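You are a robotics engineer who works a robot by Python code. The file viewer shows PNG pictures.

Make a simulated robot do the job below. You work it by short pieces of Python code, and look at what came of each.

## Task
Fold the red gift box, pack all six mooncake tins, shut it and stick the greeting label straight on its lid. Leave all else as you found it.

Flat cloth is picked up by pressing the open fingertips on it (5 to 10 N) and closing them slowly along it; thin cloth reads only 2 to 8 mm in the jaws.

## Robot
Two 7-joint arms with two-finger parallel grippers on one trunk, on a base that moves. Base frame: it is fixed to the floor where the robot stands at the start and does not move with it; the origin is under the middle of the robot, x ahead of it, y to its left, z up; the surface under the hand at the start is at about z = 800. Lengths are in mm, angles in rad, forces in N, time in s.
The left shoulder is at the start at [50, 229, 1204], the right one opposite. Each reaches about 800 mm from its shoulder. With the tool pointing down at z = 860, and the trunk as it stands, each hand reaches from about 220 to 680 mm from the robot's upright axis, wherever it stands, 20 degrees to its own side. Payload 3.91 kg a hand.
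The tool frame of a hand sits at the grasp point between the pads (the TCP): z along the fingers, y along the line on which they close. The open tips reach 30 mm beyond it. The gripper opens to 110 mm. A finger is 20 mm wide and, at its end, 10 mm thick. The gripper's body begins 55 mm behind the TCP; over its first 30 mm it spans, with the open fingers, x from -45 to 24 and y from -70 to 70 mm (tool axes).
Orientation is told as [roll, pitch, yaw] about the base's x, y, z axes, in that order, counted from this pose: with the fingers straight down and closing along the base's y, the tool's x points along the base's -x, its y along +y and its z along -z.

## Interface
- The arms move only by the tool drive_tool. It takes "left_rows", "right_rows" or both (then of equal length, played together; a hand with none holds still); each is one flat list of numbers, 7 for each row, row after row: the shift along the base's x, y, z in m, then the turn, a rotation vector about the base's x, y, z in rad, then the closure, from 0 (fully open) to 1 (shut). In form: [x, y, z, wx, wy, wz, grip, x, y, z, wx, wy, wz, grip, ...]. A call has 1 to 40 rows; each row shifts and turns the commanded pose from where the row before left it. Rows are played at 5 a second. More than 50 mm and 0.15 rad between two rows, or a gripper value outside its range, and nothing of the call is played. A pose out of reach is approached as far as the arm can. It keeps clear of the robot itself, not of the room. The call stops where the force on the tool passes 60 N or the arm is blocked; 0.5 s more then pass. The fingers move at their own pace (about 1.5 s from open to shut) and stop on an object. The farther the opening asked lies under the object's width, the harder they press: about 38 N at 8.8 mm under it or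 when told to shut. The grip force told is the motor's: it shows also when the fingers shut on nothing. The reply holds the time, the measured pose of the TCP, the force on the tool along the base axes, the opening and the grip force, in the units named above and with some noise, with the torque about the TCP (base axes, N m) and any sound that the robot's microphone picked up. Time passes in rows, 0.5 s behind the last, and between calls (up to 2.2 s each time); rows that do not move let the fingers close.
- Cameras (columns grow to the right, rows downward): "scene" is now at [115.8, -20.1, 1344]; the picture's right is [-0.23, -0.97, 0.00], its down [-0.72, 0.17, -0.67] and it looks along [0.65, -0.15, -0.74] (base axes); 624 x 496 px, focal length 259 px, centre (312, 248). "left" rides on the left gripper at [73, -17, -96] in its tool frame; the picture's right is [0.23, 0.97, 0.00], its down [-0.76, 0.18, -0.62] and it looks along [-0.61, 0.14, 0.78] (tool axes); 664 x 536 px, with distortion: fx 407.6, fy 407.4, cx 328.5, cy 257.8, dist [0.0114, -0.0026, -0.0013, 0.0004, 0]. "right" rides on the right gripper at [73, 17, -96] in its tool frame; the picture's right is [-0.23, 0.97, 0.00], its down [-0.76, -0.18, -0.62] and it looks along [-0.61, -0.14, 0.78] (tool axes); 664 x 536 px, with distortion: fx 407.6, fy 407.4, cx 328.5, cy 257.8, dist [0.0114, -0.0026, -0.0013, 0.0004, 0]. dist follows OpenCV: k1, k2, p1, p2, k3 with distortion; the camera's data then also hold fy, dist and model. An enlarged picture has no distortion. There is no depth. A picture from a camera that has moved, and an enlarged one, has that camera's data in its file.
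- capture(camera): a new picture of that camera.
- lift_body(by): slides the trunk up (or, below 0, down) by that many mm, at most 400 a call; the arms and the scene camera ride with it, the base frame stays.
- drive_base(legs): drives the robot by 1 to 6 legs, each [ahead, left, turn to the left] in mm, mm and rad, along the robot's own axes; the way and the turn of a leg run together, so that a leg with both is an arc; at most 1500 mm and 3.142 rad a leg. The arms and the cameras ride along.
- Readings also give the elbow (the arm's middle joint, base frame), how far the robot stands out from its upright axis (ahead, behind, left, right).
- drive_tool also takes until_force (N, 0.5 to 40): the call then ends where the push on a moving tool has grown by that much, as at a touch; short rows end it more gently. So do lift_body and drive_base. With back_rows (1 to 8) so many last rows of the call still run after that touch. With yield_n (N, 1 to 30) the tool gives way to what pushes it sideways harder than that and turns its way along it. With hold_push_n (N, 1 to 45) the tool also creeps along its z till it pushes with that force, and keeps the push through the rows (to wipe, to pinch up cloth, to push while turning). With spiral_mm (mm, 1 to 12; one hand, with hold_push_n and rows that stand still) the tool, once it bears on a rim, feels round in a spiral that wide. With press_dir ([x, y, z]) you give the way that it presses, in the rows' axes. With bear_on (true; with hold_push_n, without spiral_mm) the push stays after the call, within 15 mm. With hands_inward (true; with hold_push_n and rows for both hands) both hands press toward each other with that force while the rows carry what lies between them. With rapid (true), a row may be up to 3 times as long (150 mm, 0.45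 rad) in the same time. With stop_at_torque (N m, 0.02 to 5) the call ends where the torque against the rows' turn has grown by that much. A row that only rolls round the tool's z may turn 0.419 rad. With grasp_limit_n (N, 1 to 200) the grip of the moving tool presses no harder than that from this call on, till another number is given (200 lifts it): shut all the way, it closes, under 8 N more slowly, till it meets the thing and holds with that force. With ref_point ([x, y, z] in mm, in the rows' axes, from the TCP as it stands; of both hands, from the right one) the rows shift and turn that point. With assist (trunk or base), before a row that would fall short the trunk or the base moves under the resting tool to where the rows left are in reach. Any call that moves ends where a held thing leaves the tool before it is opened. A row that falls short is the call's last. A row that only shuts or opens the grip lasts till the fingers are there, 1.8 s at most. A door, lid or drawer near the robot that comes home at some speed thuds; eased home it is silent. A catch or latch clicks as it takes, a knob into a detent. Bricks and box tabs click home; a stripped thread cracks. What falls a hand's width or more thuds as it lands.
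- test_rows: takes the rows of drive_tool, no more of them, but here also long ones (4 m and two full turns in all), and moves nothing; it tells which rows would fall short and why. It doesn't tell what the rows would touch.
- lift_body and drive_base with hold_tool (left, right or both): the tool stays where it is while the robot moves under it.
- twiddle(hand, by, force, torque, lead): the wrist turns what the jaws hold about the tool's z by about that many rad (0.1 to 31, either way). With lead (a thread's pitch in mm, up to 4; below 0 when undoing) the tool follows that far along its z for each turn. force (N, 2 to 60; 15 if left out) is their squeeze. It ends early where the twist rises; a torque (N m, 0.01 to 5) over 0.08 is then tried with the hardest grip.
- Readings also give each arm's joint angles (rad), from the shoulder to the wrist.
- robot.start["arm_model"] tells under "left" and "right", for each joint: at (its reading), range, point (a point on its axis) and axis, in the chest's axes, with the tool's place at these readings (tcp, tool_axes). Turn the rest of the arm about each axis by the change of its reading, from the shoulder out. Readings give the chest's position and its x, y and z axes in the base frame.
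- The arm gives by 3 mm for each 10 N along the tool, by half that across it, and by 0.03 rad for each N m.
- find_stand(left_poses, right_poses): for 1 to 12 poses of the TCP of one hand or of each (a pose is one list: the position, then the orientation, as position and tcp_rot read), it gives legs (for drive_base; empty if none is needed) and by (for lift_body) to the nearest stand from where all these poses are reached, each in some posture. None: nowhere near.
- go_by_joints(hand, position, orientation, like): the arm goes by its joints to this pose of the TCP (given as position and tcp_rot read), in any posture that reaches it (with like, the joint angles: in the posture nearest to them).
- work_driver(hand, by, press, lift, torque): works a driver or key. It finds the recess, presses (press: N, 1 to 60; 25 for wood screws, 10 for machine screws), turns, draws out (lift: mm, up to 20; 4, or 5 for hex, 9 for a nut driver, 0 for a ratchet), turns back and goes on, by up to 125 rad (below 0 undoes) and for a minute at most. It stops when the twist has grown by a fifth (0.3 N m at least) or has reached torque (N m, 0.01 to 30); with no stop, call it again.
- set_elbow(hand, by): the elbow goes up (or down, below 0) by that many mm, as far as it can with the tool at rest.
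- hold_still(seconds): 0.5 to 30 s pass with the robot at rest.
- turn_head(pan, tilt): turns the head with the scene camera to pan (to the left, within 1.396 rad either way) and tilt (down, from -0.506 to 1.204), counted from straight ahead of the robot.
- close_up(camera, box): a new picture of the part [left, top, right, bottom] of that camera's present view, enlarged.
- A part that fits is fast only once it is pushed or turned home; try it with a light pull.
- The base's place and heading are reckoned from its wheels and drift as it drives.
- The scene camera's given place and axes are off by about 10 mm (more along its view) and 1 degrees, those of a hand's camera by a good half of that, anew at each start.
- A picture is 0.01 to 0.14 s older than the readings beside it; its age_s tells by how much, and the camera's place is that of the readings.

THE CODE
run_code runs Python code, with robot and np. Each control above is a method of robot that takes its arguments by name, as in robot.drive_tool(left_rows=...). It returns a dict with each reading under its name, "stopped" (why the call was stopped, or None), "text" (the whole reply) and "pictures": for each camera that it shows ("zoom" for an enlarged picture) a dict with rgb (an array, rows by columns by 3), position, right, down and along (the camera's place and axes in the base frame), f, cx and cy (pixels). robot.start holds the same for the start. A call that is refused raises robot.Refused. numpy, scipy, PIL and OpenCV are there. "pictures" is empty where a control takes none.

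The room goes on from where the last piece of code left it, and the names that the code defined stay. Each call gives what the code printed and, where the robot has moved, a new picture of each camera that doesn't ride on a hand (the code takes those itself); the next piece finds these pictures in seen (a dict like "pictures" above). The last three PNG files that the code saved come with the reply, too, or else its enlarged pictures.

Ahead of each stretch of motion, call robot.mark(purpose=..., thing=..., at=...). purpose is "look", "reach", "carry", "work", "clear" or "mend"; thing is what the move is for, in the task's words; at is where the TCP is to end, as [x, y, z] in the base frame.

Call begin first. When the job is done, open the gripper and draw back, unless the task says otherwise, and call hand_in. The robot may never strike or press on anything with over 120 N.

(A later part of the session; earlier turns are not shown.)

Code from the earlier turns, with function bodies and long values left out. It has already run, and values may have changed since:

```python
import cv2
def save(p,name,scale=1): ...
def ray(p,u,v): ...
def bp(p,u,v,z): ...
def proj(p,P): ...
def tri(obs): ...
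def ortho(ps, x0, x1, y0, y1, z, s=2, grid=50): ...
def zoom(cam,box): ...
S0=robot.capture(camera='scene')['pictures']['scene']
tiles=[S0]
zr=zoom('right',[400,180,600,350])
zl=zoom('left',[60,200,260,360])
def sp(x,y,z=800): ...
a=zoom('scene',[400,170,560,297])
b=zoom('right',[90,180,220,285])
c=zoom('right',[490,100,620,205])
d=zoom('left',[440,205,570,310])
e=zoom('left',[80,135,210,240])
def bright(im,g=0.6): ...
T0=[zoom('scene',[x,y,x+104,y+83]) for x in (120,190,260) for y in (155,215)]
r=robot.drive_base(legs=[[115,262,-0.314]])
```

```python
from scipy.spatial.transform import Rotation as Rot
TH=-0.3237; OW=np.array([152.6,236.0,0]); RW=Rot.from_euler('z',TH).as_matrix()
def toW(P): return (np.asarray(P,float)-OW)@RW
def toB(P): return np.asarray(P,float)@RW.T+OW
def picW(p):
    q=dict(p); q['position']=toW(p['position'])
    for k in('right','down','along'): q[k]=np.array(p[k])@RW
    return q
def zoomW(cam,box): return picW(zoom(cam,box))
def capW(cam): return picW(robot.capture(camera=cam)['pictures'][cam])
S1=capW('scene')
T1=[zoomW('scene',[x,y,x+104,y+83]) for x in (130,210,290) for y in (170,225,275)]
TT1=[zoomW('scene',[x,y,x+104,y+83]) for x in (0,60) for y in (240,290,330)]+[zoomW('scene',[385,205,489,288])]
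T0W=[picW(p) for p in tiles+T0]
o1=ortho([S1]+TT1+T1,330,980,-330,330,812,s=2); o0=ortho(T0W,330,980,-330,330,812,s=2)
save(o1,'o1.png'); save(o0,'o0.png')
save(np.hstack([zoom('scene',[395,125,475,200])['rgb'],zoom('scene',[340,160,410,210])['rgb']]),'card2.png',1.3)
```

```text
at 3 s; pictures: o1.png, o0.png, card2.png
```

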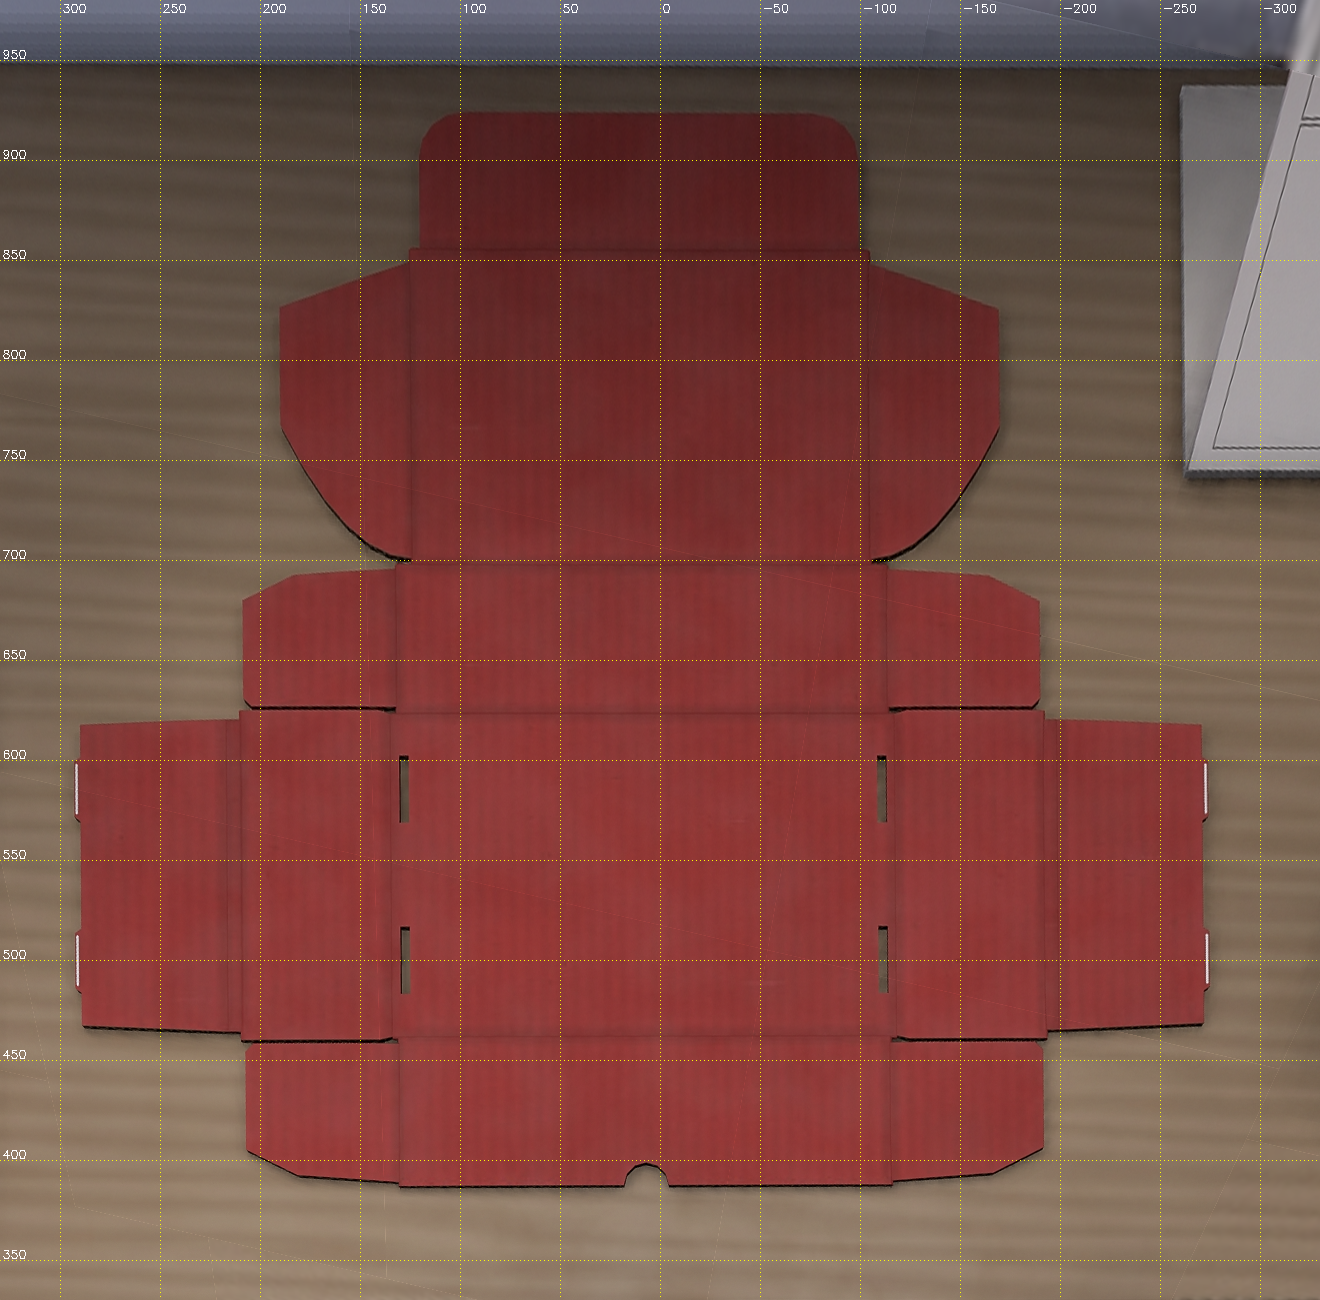

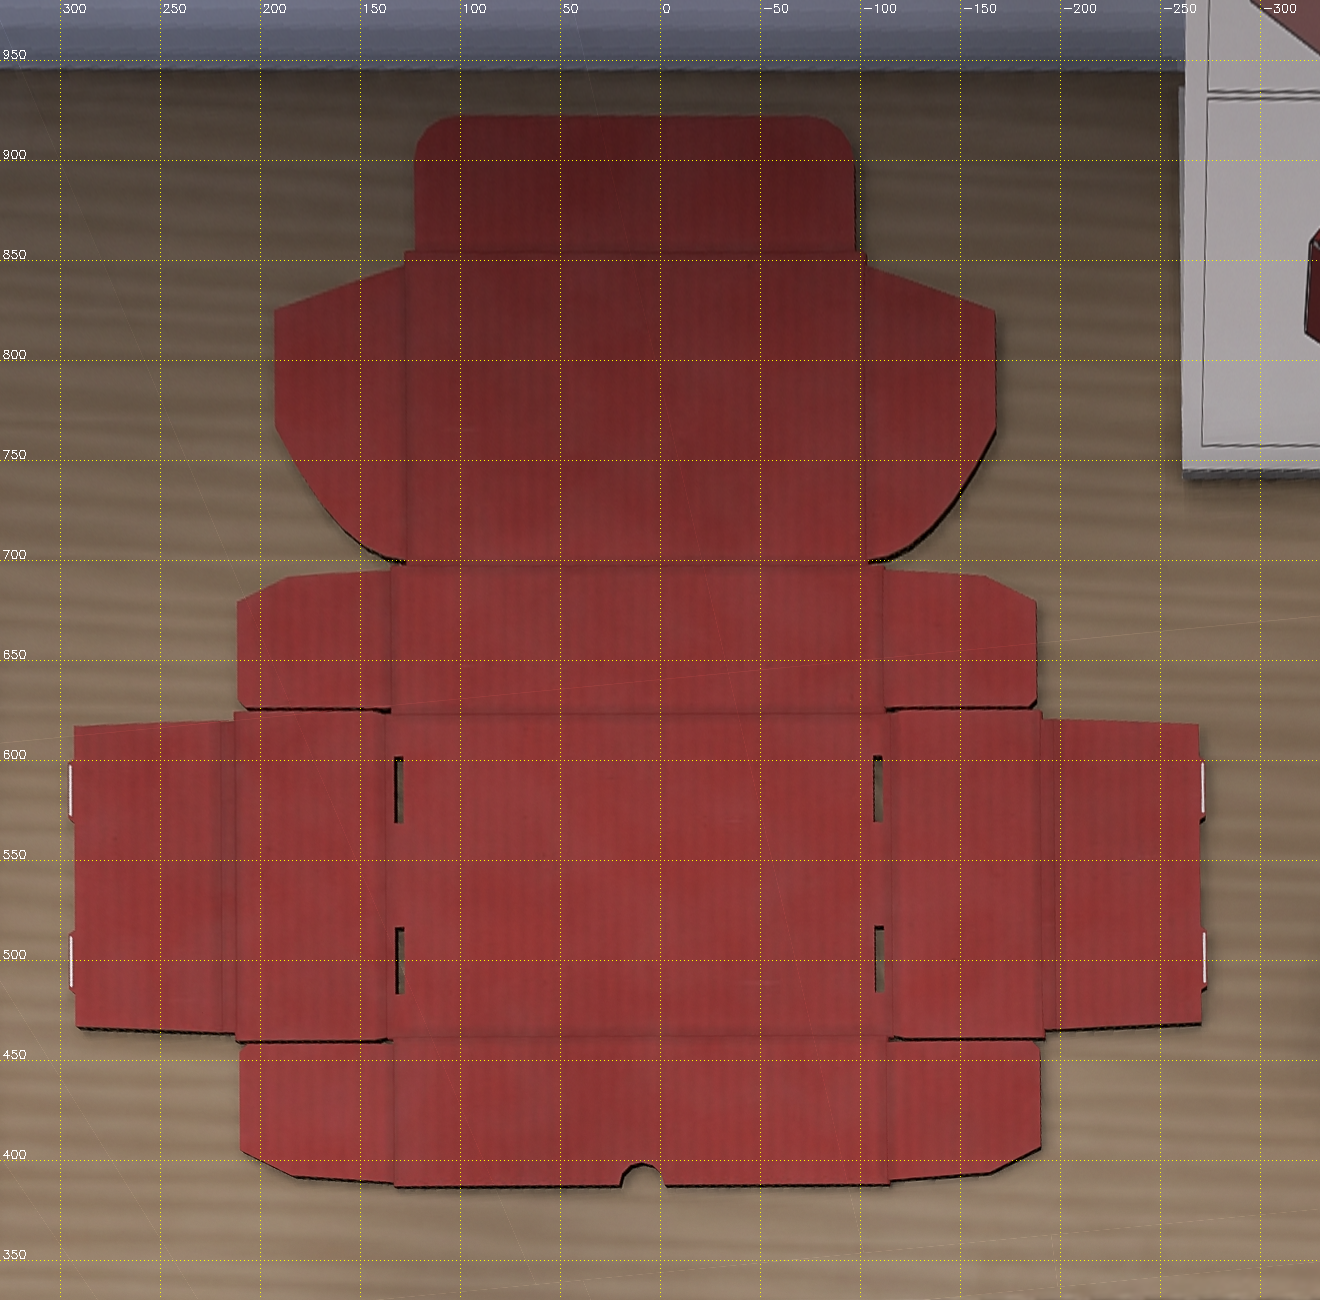

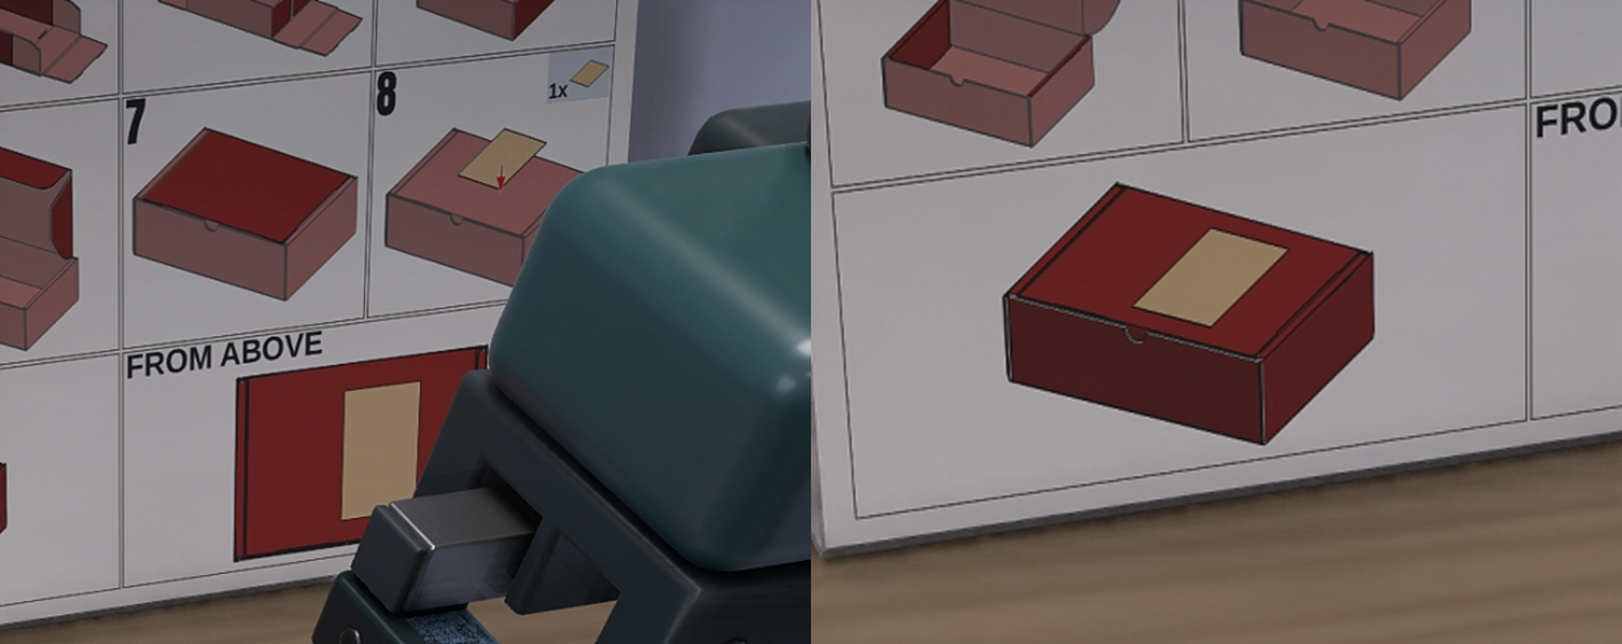

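```python
from scipy.spatial.transform import Slerp
from scipy.interpolate import PchipInterpolator
R0=np.diag([-1.,1,-1]); D=np.pi/180
ST={'r':r}
def upd(r):
    ST['r']=r; return r
def Rx(a): return Rot.from_euler('x',a*D).as_matrix()
def Ry(a): return Rot.from_euler('y',a*D).as_matrix()
def Rz(a): return Rot.from_euler('z',a*D).as_matrix()
def ori(yaw=0,fwd=0,left=0):
    # yaw about the vertical, then lean so that the fingers point forward by fwd / to the left by left (deg)
    return Rx(left)@Ry(-fwd)@Rz(yaw)@R0
def pose(h,r=None):
    r=r or ST['r']
    return toW(r[h+'_position']), RW.T@Rot.from_euler('xyz',r[h+'_tcp_rot']).as_matrix()@R0
def force(h,r=None):
    r=r or ST['r']; return np.array(r[h+'_wrist_force'])@RW
def tipof(h,r=None):
    p,R=pose(h,r); return p+30*R[:,2]
GR={'left':110.,'right':110.}
def wp(P,R,g,off=(0,0,30)):
    # waypoint: tool point off is at P
    return (np.asarray(P,float)-R@np.asarray(off,float),R,float(g))
def sample(h,wps,v=40,w=0.13,n=None,smooth=True,start=None,ease=True):
    p0,R_=start if start is not None else pose(h)
    ps=[p0]+[x[0] for x in wps]; Rs=[R_]+[x[1] for x in wps]; gs=[GR[h]]+[x[2] for x in wps]
    vs=v if hasattr(v,'__len__') else [v]*len(wps)
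    t=[0]
    for i in range(len(wps)):
        a=Rot.from_matrix(Rs[i+1]@Rs[i].T).magnitude()
        t.append(t[-1]+max(np.linalg.norm(ps[i+1]-ps[i])/vs[i],a/w,abs(min(max(gs[i+1],0),110)-min(max(gs[i],0),110))/16,1e-3))
    t=np.array(t); N=n or max(1,int(np.ceil(t[-1]-1e-6)))
    tt=np.linspace(0,t[-1],N+1); tt[-1]=t[-1]
    if smooth and len(wps)>1: P=PchipInterpolator(t,np.array(ps))(tt)
    else: P=np.stack([np.interp(tt,t,np.array(ps)[:,k]) for k in range(3)],1)
    RR=Slerp(t,Rot.from_matrix(np.array(Rs)))(tt).as_matrix(); G=np.interp(tt,t,gs)
    return P,RR,G
def torows(P,RR,G):
    rows=[]
    for i in range(1,len(P)):
        d=RW@(P[i]-P[i-1])/1000; w=RW@Rot.from_matrix(RR[i]@RR[i-1].T).as_rotvec()
        rows.append(list(d)+list(w)+[float(np.clip(1-G[i]/110,0,1))])
    return rows
def plan(left=None,right=None,v=36,w=0.13,smooth=True,starts={}):
    hs={k:x for k,x in(('left',left),('right',right)) if x}
    vv=lambda h: v[h] if isinstance(v,dict) else v
    N=max(len(sample(h,x,vv(h),w,smooth=smooth,start=starts.get(h))[0])-1 for h,x in hs.items())
    while True:
        out={h:torows(*sample(h,x,vv(h),w,n=N,smooth=smooth,start=starts.get(h))) for h,x in hs.items()}
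        ok=all(np.linalg.norm(q[:3])<0.0495 and np.linalg.norm(q[3:6])<0.149 for rows in out.values() for q in rows)
        if ok: return out
        N+=1
def flat(rows): return [float(x) for q in rows for x in q]
def test(left=None,right=None,**k):
    out=plan(left,right,**k); N=len(next(iter(out.values())))
    if N>40:
        out={h:torows(*sample(h,x,n=40)) for h,x in(('left',left),('right',right)) if x}
    t=robot.test_rows(**{h+'_rows':flat(x) for h,x in out.items()}); print(N,'rows:',t['text']); return t
def show(r=None):
    r=r or ST['r']
    print('t',r['time_s'],'stopped:',r['stopped'],'trunk',r['trunk travel left (down, up)'],[l for l in r['text'].split('\n') if any(s in l.lower() for s in('sound','click','thud','heard','short','mean','microph'))])
    for h in('left','right'):
        p,R=pose(h,r)
        print(' ',h,'tip',np.round(p+30*R[:,2],1),'rpy',np.round(Rot.from_matrix(R@R0).as_euler('xyz')/D,1),'F',np.round(force(h,r),1),'M',np.round(np.array(r[h+'_moment'])@RW,2),'w',r[h+'_grip_width'],'gf',r[h+'_gripper_force'])
LOG=[]
def play(out,**kw):
    N=len(next(iter(out.values())))
    for i in range(0,N,40):
        r=upd(robot.drive_tool(**{h+'_rows':flat(x[i:i+40]) for h,x in out.items()},**kw)); LOG.append(r)
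        for h,x in out.items(): GR[h]=110*(1-x[min(i+39,N-1)][6])
        if r['stopped']: break
    show(r); return r
def move(left=None,right=None,v=36,w=0.13,smooth=True,starts={},**kw):
    return play(plan(left,right,v,w,smooth,starts),**kw)
def rel(h,d,n,g=None,rot=(0,0,0)):
    g=GR[h] if g is None else g
    return [list(RW@np.array(d,float)/1000/n)+list(RW@np.array(rot,float)*D/n)+[float(np.clip(1-g/110,0,1))] for _ in range(n)]
def mark(purpose,thing,P): robot.mark(purpose=purpose,thing=thing,at=[float(x) for x in toB(P)])
show()
C=np.array([542.5,8.5,812.])
Lw=[wp(C+[-10,55,60],ori(0),90)]
Rw=[wp(C+[-156-12,-80,60],ori(90,fwd=3),110,off=(0,55,30))]
print(Rw[0][0], ori(90)[:,1])
t=test(Lw,Rw)
```

```text
t 3.0 stopped: None trunk [-424.0, 79.0] []
  left tip [ 358.5  414.9 1031.5] rpy [ 0.   0.  -0.1] F [ 0.1 -0.3 -0.1] M [-0.    0.01  0.01] w 110.0 gf 0.0
  right tip [ 320.9 -268.5 1070.1] rpy [ 0.1 -0.1 -0.1] F [ 0.  -1.3 -0.9] M [ 0.03 -0.01  0.01] w 109.8 gf 0.2
[427.85454572 -71.5        904.83736364] [-1.00000000e+00  2.22044605e-16  0.00000000e+00]
13 rows: right hand would fall short: row 9, 10, 11, 12, 13 (row 9: joint 1, 2 at its end (1 is at the shoulder); short by 7.0 mm and 0.035 rad; another posture of the arm reaches the last pose; with assist the robot looks for a place from which the rows are in reach)
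at 3 s; pictures: scene
```

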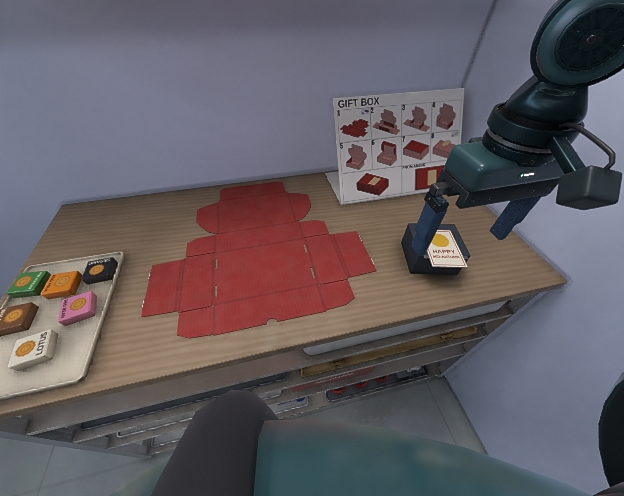

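```python
from scipy.optimize import least_squares
AM=robot.start['arm_model']
def fk(h,q,allpts=False):
    m=AM[h]; R=np.eye(3); t=np.zeros(3); pts=[]; axs=[]
    for i in range(7):
        p=np.array(m['point'][i]); a=np.array(m['axis'][i]); a=a/np.linalg.norm(a)
        pts.append(R@p+t); axs.append(R@a)
        Ri=Rot.from_rotvec(a*(q[i]-m['at'][i])).as_matrix()
        t=R@(p-Ri@p)+t; R=R@Ri
    P=R@np.array(m['tcp'])+t; RT=R@np.array(m['tool_axes']).T
    return (P,RT,np.array(pts),np.array(axs)) if allpts else (P,RT)
def chestW(r=None):
    r=r or ST['r']; return toW(r['chest position']), RW.T@np.array(r['chest axes']).T
def ik(h,P,R,q0,wq=0.02,chest=None,qref=None,it=150):
    c,Rc=chest or chestW(); Pc=Rc.T@(P-c); Rt=Rc.T@R; rg=np.array(AM[h]['range']); q=np.array(q0,float)
    for k in range(it):
        p,Rr,pts,ax=fk(h,q,True)
        e=np.r_[(Pc-p)/300,Rot.from_matrix(Rt@Rr.T).as_rotvec()]
        J=np.vstack([np.cross(ax,p-pts).T/300,ax.T])
        Ji=J.T@np.linalg.inv(J@J.T+1e-3*np.eye(6)); dq=Ji@e
        if qref is not None and k<it-30: dq+=(np.eye(7)-Ji@J)@(0.2*(np.array(qref)-q))
        dq*=min(1,0.3/max(1e-9,np.abs(dq).max()))
        q=np.clip(q+dq,rg[:,0]+0.02,rg[:,1]-0.02)
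        if qref is None and np.linalg.norm(e)<1e-4: break
    return q,np.linalg.norm(e[:3])*300,np.linalg.norm(e[3:]),Rc@pts[3]+c
np.set_printoptions(precision=2,suppress=True,linewidth=160)
for h in('left','right'):
    print(h,fk(h,np.zeros(7),True)[2],fk(h,np.zeros(7),True)[3],fk(h,np.zeros(7)))
rng=np.random.default_rng(0)
for h,w_ in(('right',Rw[0]),('left',Lw[0])):
    rg=np.array(AM[h]['range']); sol=[]
    for i in range(25):
        q,e,er,el=ik(h,w_[0],w_[1],rng.uniform(rg[:,0],rg[:,1]))
        if e<1 and er<0.01: sol.append((q,el))
    for q,el in sorted(sol,key=lambda s:s[1][2]): print(h,q,np.round(el))
```

```text
left [[  50.    164.6     0.  ]
 [  50.    229.      0.  ]
 [  50.03  228.97  -93.01]
 [  69.97  228.98 -309.96]
 [  49.95  228.95 -405.98]
 [  49.94  228.88 -609.93]
 [  49.93  228.87 -664.93]] [[ 0. -1.  0.]
 [ 1.  0. -0.]
 [ 0. -0.  1.]
 [ 0. -1.  0.]
 [ 0.  0.  1.]
 [ 0. -1.  0.]
 [ 0.  0.  1.]] (array([  49.94,  228.78, -799.93]), array([[-1., -0., -0.],
       [-0.,  1., -0.],
       [ 0., -0., -1.]]))
right [[  50.   -164.6     0.  ]
 [  50.   -229.      0.  ]
 [  49.97 -228.99  -93.03]
 [  70.04 -229.02 -309.98]
 [  50.07 -229.02 -405.92]
 [  50.02 -229.06 -609.92]
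 [  50.05 -229.13 -664.92]] [[ 0. -1.  0.]
 [-1.  0.  0.]
 [ 0. -0. -1.]
 [-0. -1.  0.]
 [-0. -0. -1.]
 [-0. -1.  0.]
 [-0. -0. -1.]] (array([  49.95, -229.09, -799.92]), array([[-1.,  0., -0.],
       [ 0.,  1., -0.],
       [ 0., -0., -1.]]))
right [ 0.69  0.26 -0.83  1.78 -2.46  1.99  2.53] [ 253. -295.  979.]
right [ 0.69  0.26 -0.83  1.78  0.69 -1.99 -0.61] [ 253. -295.  979.]
right [ 2.04  0.08 -2.55  1.78 -1.16  0.63  2.84] [ 335. -241. 1328.]
left [ 0.94  0.13 -0.86  1.22 -2.39  1.82 -2.39] [ 308.  254. 1033.]
left [ 1.24  0.27 -1.4   1.22  1.25 -1.53  0.93] [ 339.  293. 1109.]
left [ 1.44  0.27 -1.73  1.22  1.52 -1.34  0.97] [ 351.  293. 1161.]
left [ 1.69  0.17 -2.18  1.22  1.92 -1.07  0.93] [ 357.  265. 1230.]
left [ 1.75  0.13 -2.29  1.22  2.04 -1.    0.89] [ 357.  253. 1246.]
at 3 s; pictures: none, as the robot has not moved
```

```python
Rw=[wp(C+[-156-12,-80,70],ori(90,fwd=3),110,off=(0,55,30))]
qR,e,er,el=ik('right',Rw[0][0],Rw[0][1],[1.3,0.6,-1.5,1.78,1.3,-1.4,-0.5],qref=[1.25,0.6,-1.5,1.78,1.3,-1.4,-0.5]); print(qR,e,er,el)
q0=np.array(ST['r']['right_joint angles']); c,Rc=chestW()
for s in np.linspace(0,1,11):
    P,R,pts,_=fk('right',q0+(qR-q0)*s,True); print(np.round(Rc@P+c),np.round(R[:,2],2),np.round(Rc@pts[3]+c))
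t=test(left=Lw)
save(ortho([S1]+TT1+T1,250,1000,-900,750,810,s=0.9),'top.png')
```

```text
[ 1.28  0.48 -1.54  1.79  1.24 -1.52 -0.26] 6.042538309847401e-13 6.732206991017884e-16 [ 321.73 -355.67 1122.65]
[ 320. -267. 1100.] [ 0.  0. -1.] [ 112. -437. 1426.]
[ 332. -313. 1100.] [ 0.07  0.08 -0.99] [  78. -479. 1386.]
[ 339. -346. 1083.] [ 0.11  0.16 -0.98] [  56. -511. 1335.]
[ 345. -360. 1053.] [ 0.12  0.24 -0.96] [  51. -531. 1277.]
[ 355. -351. 1016.] [ 0.11  0.32 -0.94] [  63. -539. 1219.]
[ 369. -322.  980.] [ 0.06  0.38 -0.92] [  91. -535. 1167.]
[ 384. -276.  950.] [ 0.01  0.4  -0.92] [ 132. -518. 1126.]
[ 398. -222.  929.] [-0.05  0.37 -0.93] [ 182. -490. 1100.]
[ 409. -165.  917.] [-0.08  0.29 -0.95] [ 233. -453. 1091.]
[ 418. -114.  913.] [-0.05  0.16 -0.99] [ 282. -407. 1100.]
[428. -72. 915.] [ 0.05 -0.   -1.  ] [ 322. -356. 1123.]
12 rows: every row is in reach
at 3 s; pictures: scene, top.png
```

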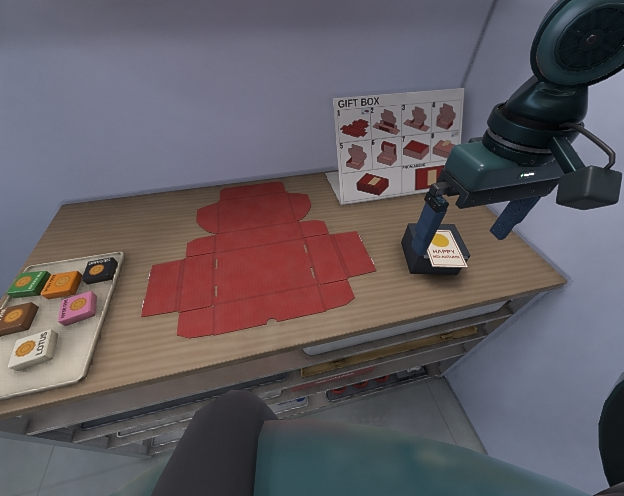

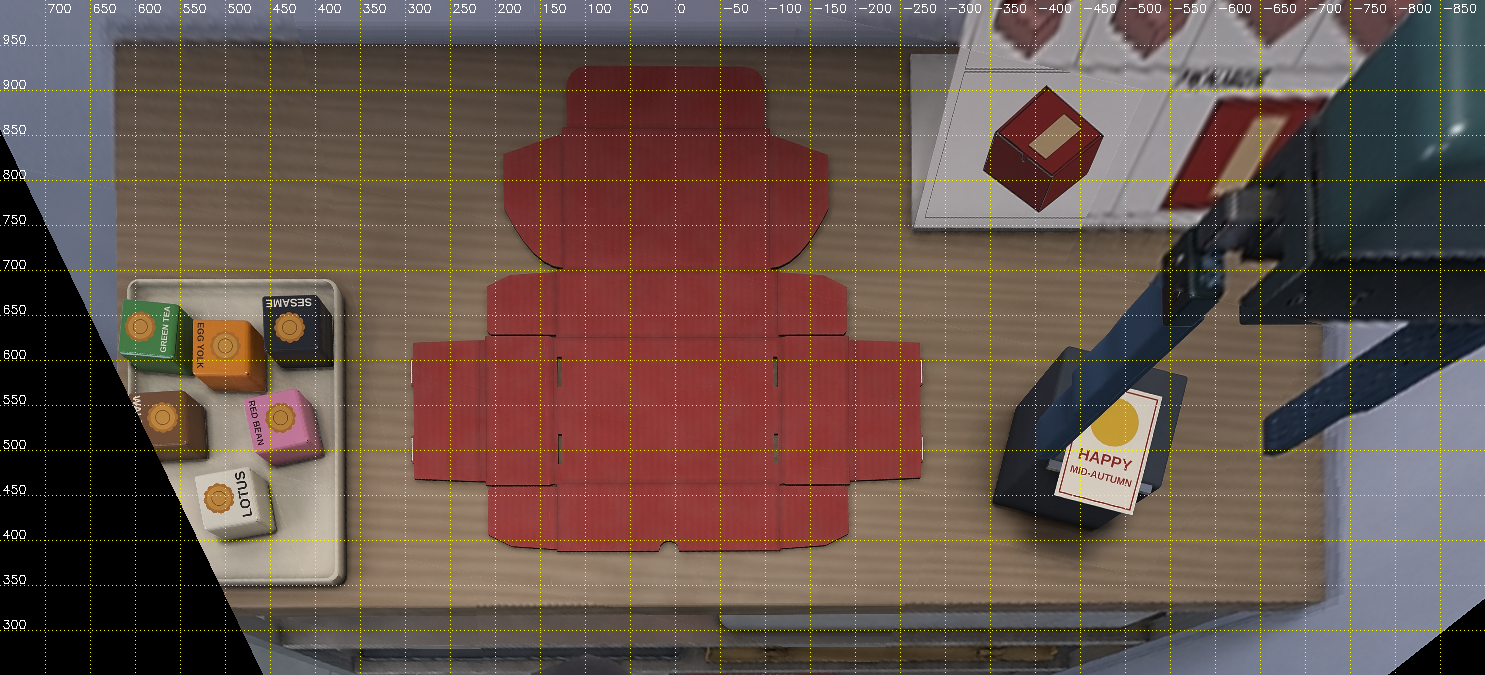

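```python
def byjoints(h,w_,like):
    P,R,_=w_
    r=upd(robot.go_by_joints(hand=h,position=[float(x) for x in toB(P)],orientation=[float(x) for x in Rot.from_matrix(RW@R@R0).as_euler('xyz')],like=[float(x) for x in like])); show(r); return r
PICS=[]
def snap(cam):
    p=capW(cam); p['cam']=cam; p['r']=ST['r']; PICS.append(p); return p
snap('right'); snap('left')
mark('reach','red gift box: front wall',Rw[0][0])
r=byjoints('right',Rw[0],qR)
mark('reach','red gift box: floor, to hold it down',Lw[0][0])
r=move(left=Lw)
print(r['left_joint angles'],r['right_joint angles'])
pl=snap('left'); pr=snap('right'); save(pl,'L.png',1.5); save(pr,'R.png',1.5)
```

```text
Traceback (most recent call last):
  File "code12", line 10, in <module>
    r=byjoints('right',Rw[0],qR)
  File "code12", line 4, in byjoints
    r=upd(robot.go_by_joints(hand=h,position=[float(x) for x in toB(P)],orientation=[float(x) for x in Rot.from_matrix(RW@R@R0).as_euler('xyz')],like=[float(x) for x in like])); show(r); return r
          ~~~~~~~~~~~~~~~~~~^^^^^^^^^^^^^^^^^^^^^^^^^^^^^^^^^^^^^^^^^^^^^^^^^^^^^^^^^^^^^^^^^^^^^^^^^^^^^^^^^^^^^^^^^^^^^^^^^^^^^^^^^^^^^^^^^^^^^^^^^^^^^^^^^^^^^^^^^^^^^^^^^^^
Refused: it found no way there; nothing moved
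at 3 s; pictures: scene
```

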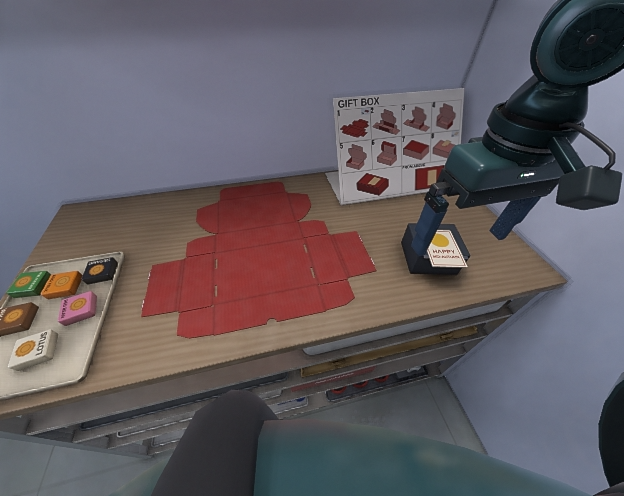

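```python
ok=False
for hz,ref in ((120,[1.25,0.6,-1.5,1.78,1.3,-1.4,-0.5]),(170,[1.25,0.6,-1.5,1.78,1.3,-1.4,-0.5]),(170,[1.5,0.6,-1.9,1.78,1.6,-1.2,-0.5])):
    w_=wp(C+[-156-12,-80,hz],ori(90,fwd=3),110,off=(0,55,30))
    qR,e,er,el=ik('right',w_[0],w_[1],ref,qref=ref); print(hz,qR,el)
    mark('reach','red gift box: front wall',w_[0])
    try:
        r=byjoints('right',w_,qR); ok=True; break
    except robot.Refused as ex: print(ex)
print(ok, r['right_joint angles'])
```

```text
120 [ 1.36  0.49 -1.49  1.83  1.34 -1.59 -0.24] [ 327.   -357.9  1147.82]
it found no way there; nothing moved
170 [ 1.45  0.49 -1.43  1.85  1.44 -1.67 -0.23] [ 331.16 -357.64 1174.02]
it found no way there; nothing moved
170 [ 1.76  0.48 -1.79  1.85  1.65 -1.39 -0.23] [ 329.75 -354.62 1253.59]
it found no way there; nothing moved
False [-0.188, 2.389, 0.253, 2.302, 2.217, -1.059, 0.747]
at 3 s; pictures: scene
```

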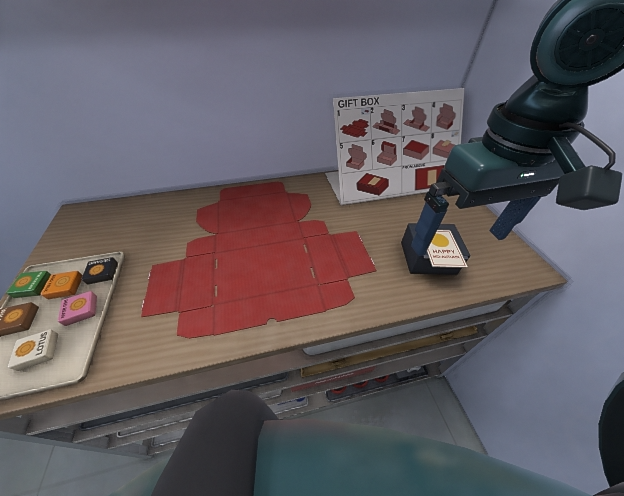

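```python
def pathdev(h,q1):
    q0=np.array(ST['r'][h+'_joint angles']); c,Rc=chestW(); Ps=[];tl=[]
    for s in np.linspace(0,1,21):
        P,R=fk(h,q0+(q1-q0)*s); Ps.append(Rc@P+c); tl.append(np.degrees(np.arccos(np.clip(-R[2,2],-1,1))))
    Ps=np.array(Ps); lin=np.linspace(Ps[0],Ps[-1],21)
    return np.round(np.linalg.norm(Ps-lin,axis=1).max()), np.round(min(Ps[0,2],Ps[-1,2])-Ps[:,2].min()), np.round(max(tl))
for y in (-80,-160,-240):
  for hz in (70,170):
    for ref in ([0.9,0.4,-1.1,1.78,0.9,-1.8,-0.5],[1.25,0.6,-1.5,1.78,1.3,-1.4,-0.5],[1.8,0.6,-2.1,1.78,1.8,-1.0,-0.5]):
        w_=wp(C+[-168,y,hz],ori(90,fwd=3),110,off=(0,55,30))
        q,e,er,el=ik('right',w_[0],w_[1],ref,qref=ref); print(y,hz,q,np.round(el),pathdev('right',q))
w_=wp(C+[-168,-80,70],ori(90,fwd=3),110,off=(0,55,30))
def B6(w_): return [float(x) for x in toB(w_[0])]+[float(x) for x in Rot.from_matrix(RW@w_[1]@R0).as_euler('xyz')]
print(B6(w_), robot.find_stand(right_poses=[B6(w_)]))
```

```text
-80 70 [ 0.9   0.39 -1.07  1.79  0.94 -1.84 -0.43] [ 285. -330. 1028.] (np.float64(186.0), np.float64(15.0), np.float64(14.0))
-80 70 [ 1.28  0.48 -1.54  1.79  1.24 -1.52 -0.26] [ 322. -356. 1123.] (np.float64(163.0), np.float64(2.0), np.float64(24.0))
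-80 70 [ 1.79  0.35 -2.16  1.79  1.62 -1.02 -0.19] [ 342. -320. 1256.] (np.float64(126.0), np.float64(0.0), np.float64(40.0))
-80 170 [ 1.12  0.38 -1.03  1.85  1.18 -1.99 -0.32] [ 319. -329. 1085.] (np.float64(169.0), np.float64(33.0), np.float64(18.0))
-80 170 [ 1.45  0.49 -1.43  1.85  1.44 -1.67 -0.23] [ 331. -358. 1174.] (np.float64(150.0), np.float64(14.0), np.float64(27.0))
-80 170 [ 1.98  0.4  -2.06  1.85  1.82 -1.17 -0.26] [ 321. -335. 1312.] (np.float64(117.0), np.float64(2.0), np.float64(43.0))
-160 70 [ 0.85  0.62 -1.    1.89  1.   -1.8  -0.54] [ 254. -395. 1039.] (np.float64(158.0), np.float64(4.0), np.float64(11.0))
-160 70 [ 1.27  0.72 -1.52  1.89  1.26 -1.48 -0.39] [ 285. -419. 1132.] (np.float64(145.0), np.float64(0.0), np.float64(19.0))
-160 70 [ 1.82  0.59 -2.22  1.89  1.56 -1.01 -0.32] [ 312. -387. 1258.] (np.float64(113.0), np.float64(1.0), np.float64(35.0))
-160 170 [ 1.05  0.6  -0.93  1.95  1.21 -1.99 -0.46] [ 285. -392. 1083.] (np.float64(145.0), np.float64(20.0), np.float64(13.0))
-160 170 [ 1.44  0.74 -1.41  1.95  1.46 -1.65 -0.37] [ 291. -423. 1176.] (np.float64(132.0), np.float64(10.0), np.float64(21.0))
-160 170 [ 2.02  0.65 -2.12  1.95  1.77 -1.19 -0.39] [ 287. -402. 1306.] (np.float64(106.0), np.float64(5.0), np.float64(37.0))
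-240 70 [ 0.81  0.84 -0.93  1.93  1.08 -1.71 -0.69] [ 216. -450. 1061.] (np.float64(136.0), np.float64(0.0), np.float64(9.0))
-240 70 [ 1.26  0.95 -1.51  1.93  1.29 -1.43 -0.58] [ 238. -469. 1144.] (np.float64(131.0), np.float64(0.0), np.float64(15.0))
-240 70 [ 1.86  0.82 -2.27  1.93  1.54 -1.02 -0.51] [ 268. -444. 1255.] (np.float64(107.0), np.float64(2.0), np.float64(30.0))
-240 170 [ 0.97  0.82 -0.81  1.98  1.25 -1.95 -0.64] [ 241. -445. 1089.] (np.float64(124.0), np.float64(8.0), np.float64(10.0))
-240 170 [ 1.42  0.97 -1.39  1.98  1.47 -1.63 -0.57] [ 241. -473. 1179.] (np.float64(119.0), np.float64(7.0), np.float64(17.0))
-240 170 [ 2.05  0.88 -2.17  1.98  1.72 -1.24 -0.58] [ 241. -458. 1291.] (np.float64(102.0), np.float64(9.0), np.float64(31.0))
[535.4914566380124, 32.12284401999821, 914.8373636359992, -0.05235987755982996, 0.0, 1.2470963267948962] {'stopped': None, 'text': 'legs: []\nby: 0.0', 'legs': [], 'by': 0.0, 'pictures': {}}
at 3 s; pictures: scene
```

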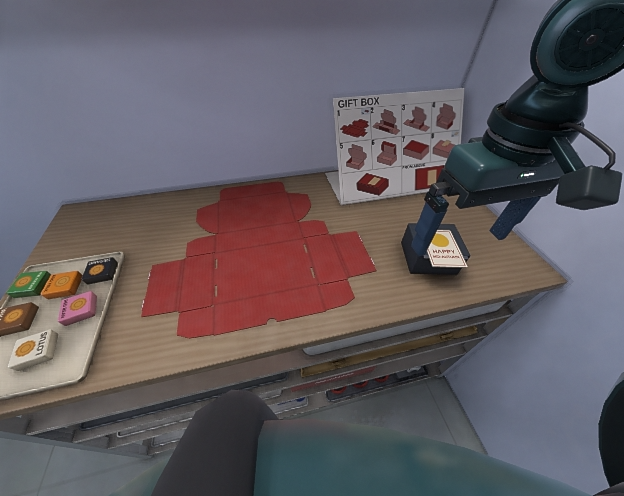

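```python
ok=False
for y,hz in ((-80,90),(-120,120),(-160,140),(-240,170)):
    w_=wp(C+[-168,y,hz],ori(90,fwd=3),110,off=(0,55,30))
    for ref in ([1.25,0.6,-1.5,1.78,1.3,-1.4,-0.5],[0.9,0.4,-1.1,1.78,0.9,-1.8,-0.5],[1.6,0.6,-1.9,1.78,1.6,-1.2,-0.5]):
        q,e,er,el=ik('right',w_[0],w_[1],ref,qref=ref)
        mark('reach','red gift box: front wall',w_[0])
        try:
            r=byjoints('right',w_,q); ok=True; print(y,hz,q); break
        except robot.Refused as ex: print(y,hz,ex)
    if ok: break
print(ok, r['right_joint angles'])
```

```text
-80 90 it found no way there; nothing moved
-80 90 it found no way there; nothing moved
-80 90 it found no way there; nothing moved
t 6.8 stopped: None trunk [-424.0, 79.0] []
  left tip [ 358.5  415.1 1030.3] rpy [-0.1 -0.1  0.1] F [-0.3  1.2 -0.1] M [-0.04 -0.03 -0.01] w 110.0 gf 0.0
  right tip [ 430.3 -110.2  934.5] rpy [-2.9  0.1 89.9] F [0.3 0.7 0. ] M [-0.    0.01 -0.01] w 109.8 gf 0.0
-120 120 [ 1.36  0.62 -1.48  1.89  1.35 -1.58 -0.31]
True [1.339, 0.609, -1.449, 1.89, 1.339, -1.607, -0.304]
at 7 s; pictures: scene
```

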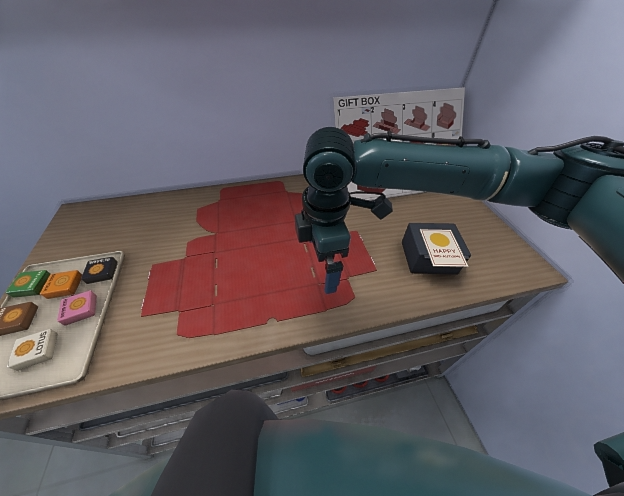

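```python
def zsnap(cam,box):
    p=zoomW(cam,box); p['cam']=cam; p['r']=ST['r']; PICS.append(p); return p
def zat(cam,P,half=45):
    p=capW(cam); u,v=proj(p,P); H,W_=p['rgb'].shape[:2]; hw=half*W_/H
    u=np.clip(u,hw,W_-hw); v=np.clip(v,half,H-half)
    return zsnap(cam,[u-hw,v-half,u+hw,v+half])
pr0=snap('right'); zs0=zat('scene',pose('right')[0]); zlab=zat('scene',[450,-410,880])
Lw=[wp(C+[-10,55,45],ori(0),90)]
Rw=[wp(C+[-156-14,-80,40],ori(90,fwd=3),110,off=(0,55,30))]
test(Lw,Rw)
mark('reach','red gift box: floor and front wall',Lw[0][0])
r=move(Lw,Rw)
print(r['left_joint angles'],r['right_joint angles'])
pl1=snap('left'); pr1=snap('right'); save(pl1,'L.png',1.5); save(pr1,'R.png',1.5); save(pr0,'R0.png',1.5)
```

```text
12 rows: every row is in reach
t 9.7 stopped: None trunk [-424.0, 79.0] []
  left tip [529.9  63.7 856.6] rpy [ 0.3 -0.1 -0.1] F [-0.7 -0.2  0.5] M [-0.   -0.02  0.01] w 89.4 gf 0.2
  right tip [426.4 -72.3 856.2] rpy [-2.8  0.1 90.1] F [ 0.3  0.6 -1. ] M [ 0.01 -0.06  0.04] w 109.8 gf 0.1
[1.145, 0.251, -1.283, 1.22, -2.021, 1.587, -2.239] [1.208, 0.485, -1.536, 1.772, 1.182, -1.492, -0.278]
at 10 s; pictures: scene, L.png, R.png, R0.png
```

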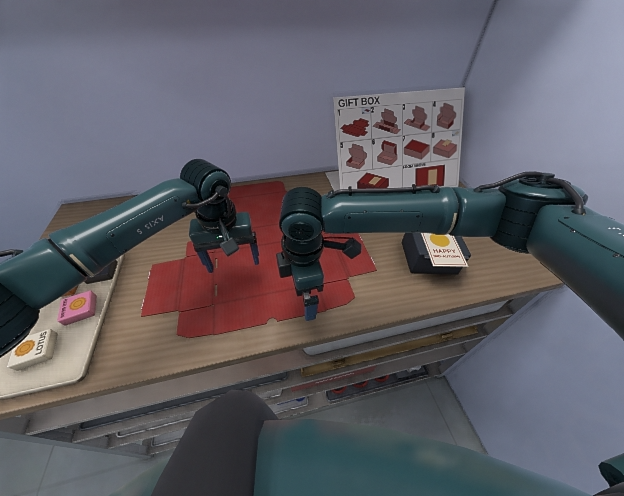

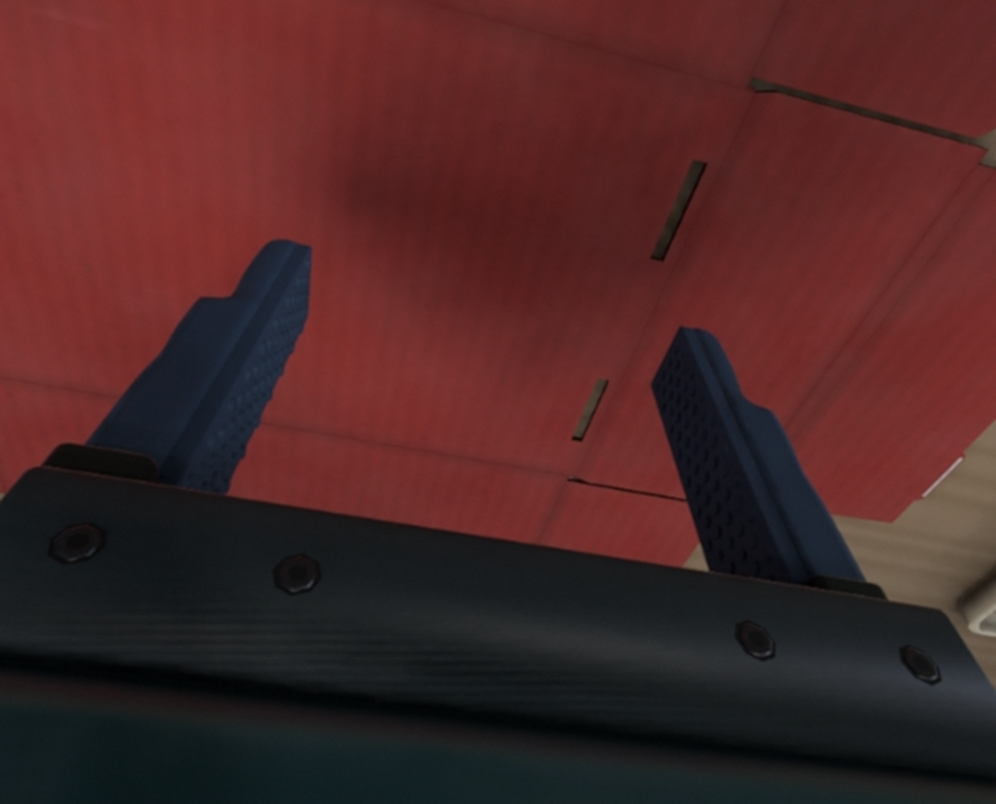

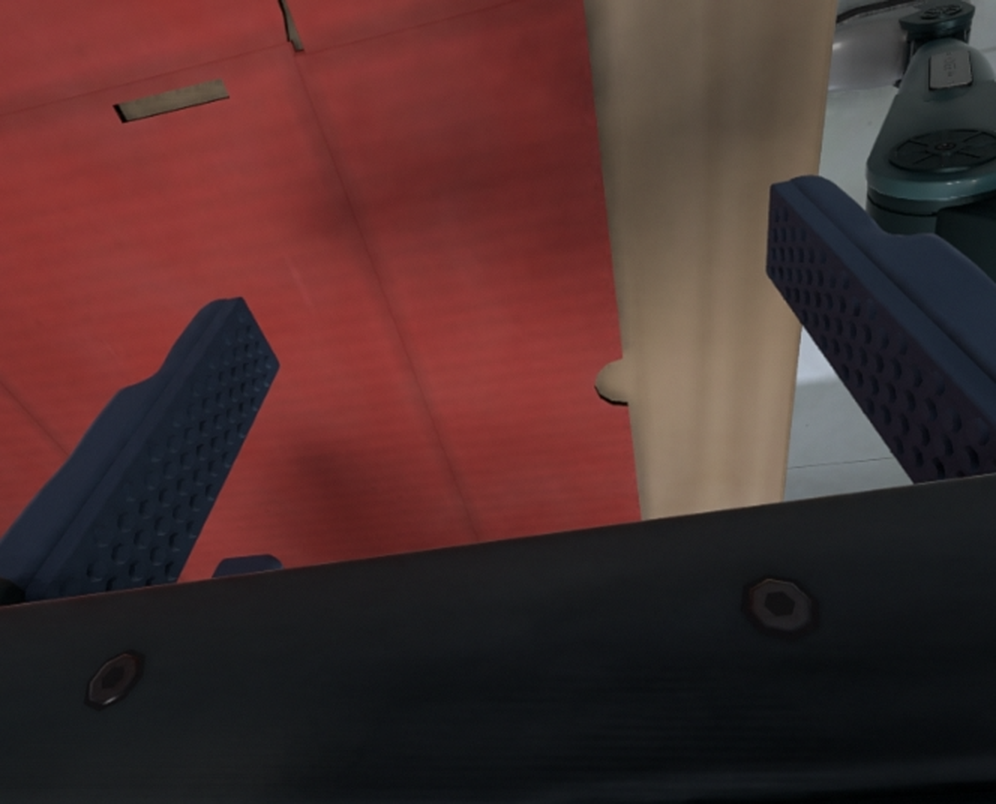

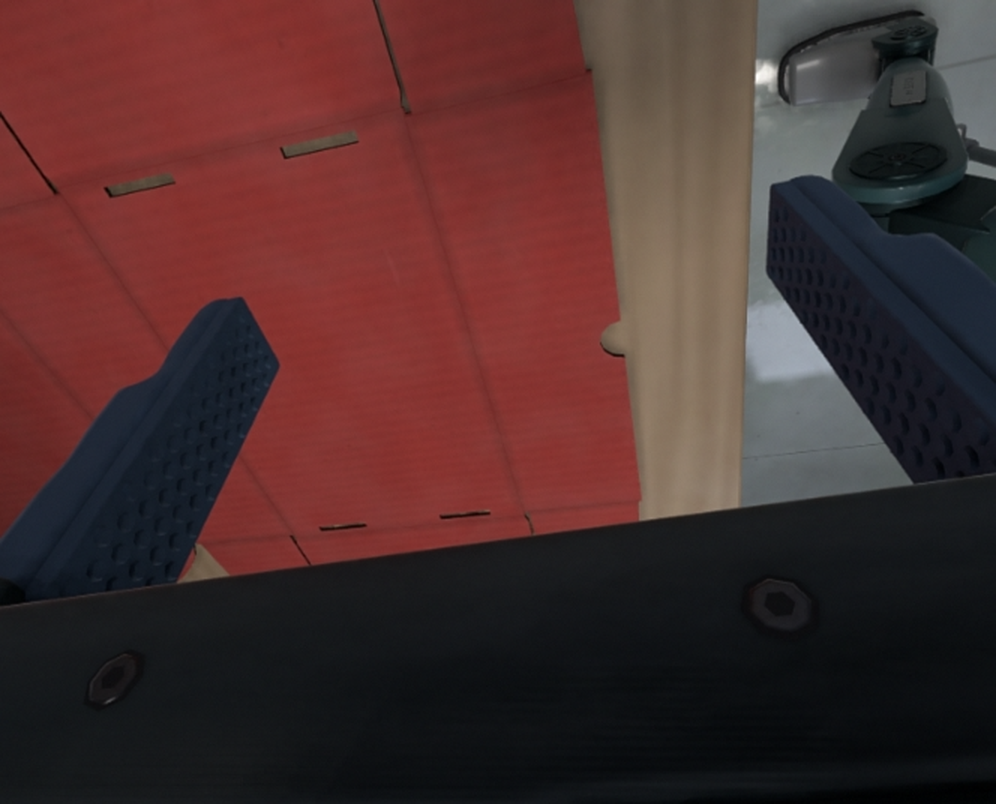

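```python
def draw(p,pts,scale=1.5,g=0.7,lines=()):
    im=cv2.resize(bright(p['rgb'],g),None,fx=scale,fy=scale,interpolation=cv2.INTER_CUBIC)
    f=lambda P: tuple(int(round(x)) for x in np.clip((proj(p,P)+0.5)*scale-0.5,-1e5,1e5))
    for P in pts: cv2.drawMarker(im,f(P),(0,255,0),cv2.MARKER_CROSS,9,1)
    for ln in lines:
        for a,b in zip(ln[:-1],ln[1:]):
            a=np.array(a,float);b=np.array(b,float); seg=[a+(b-a)*s for s in np.linspace(0,1,9)]
            seg=[s for s in seg if (s-p['position'])@p['along']>15]
            for s0,s1 in zip(seg[:-1],seg[1:]): cv2.line(im,f(s0),f(s1),(0,255,255),1,cv2.LINE_AA)
    return im
def padpts(h,r=None):
    r=r or ST['r']; P,R=pose(h,r); w=r[h+'_grip_width']/2
    return [P+R@np.array([sx*10,sy*w,30]) for sy in(1,-1) for sx in(1,-1)]
zsl=zat('scene',tipof('left'),35); zsr=zat('scene',tipof('right'),35)
save(np.hstack([draw(zsl,padpts('left'),1.3),draw(zsr,padpts('right'),1.3)]),'a.png')
save(np.hstack([draw(pl1,padpts('left'),1.5),draw(pr1,padpts('right'),1.5)]),'b.png')
```

```text
at 10 s; pictures: a.png, b.png
```

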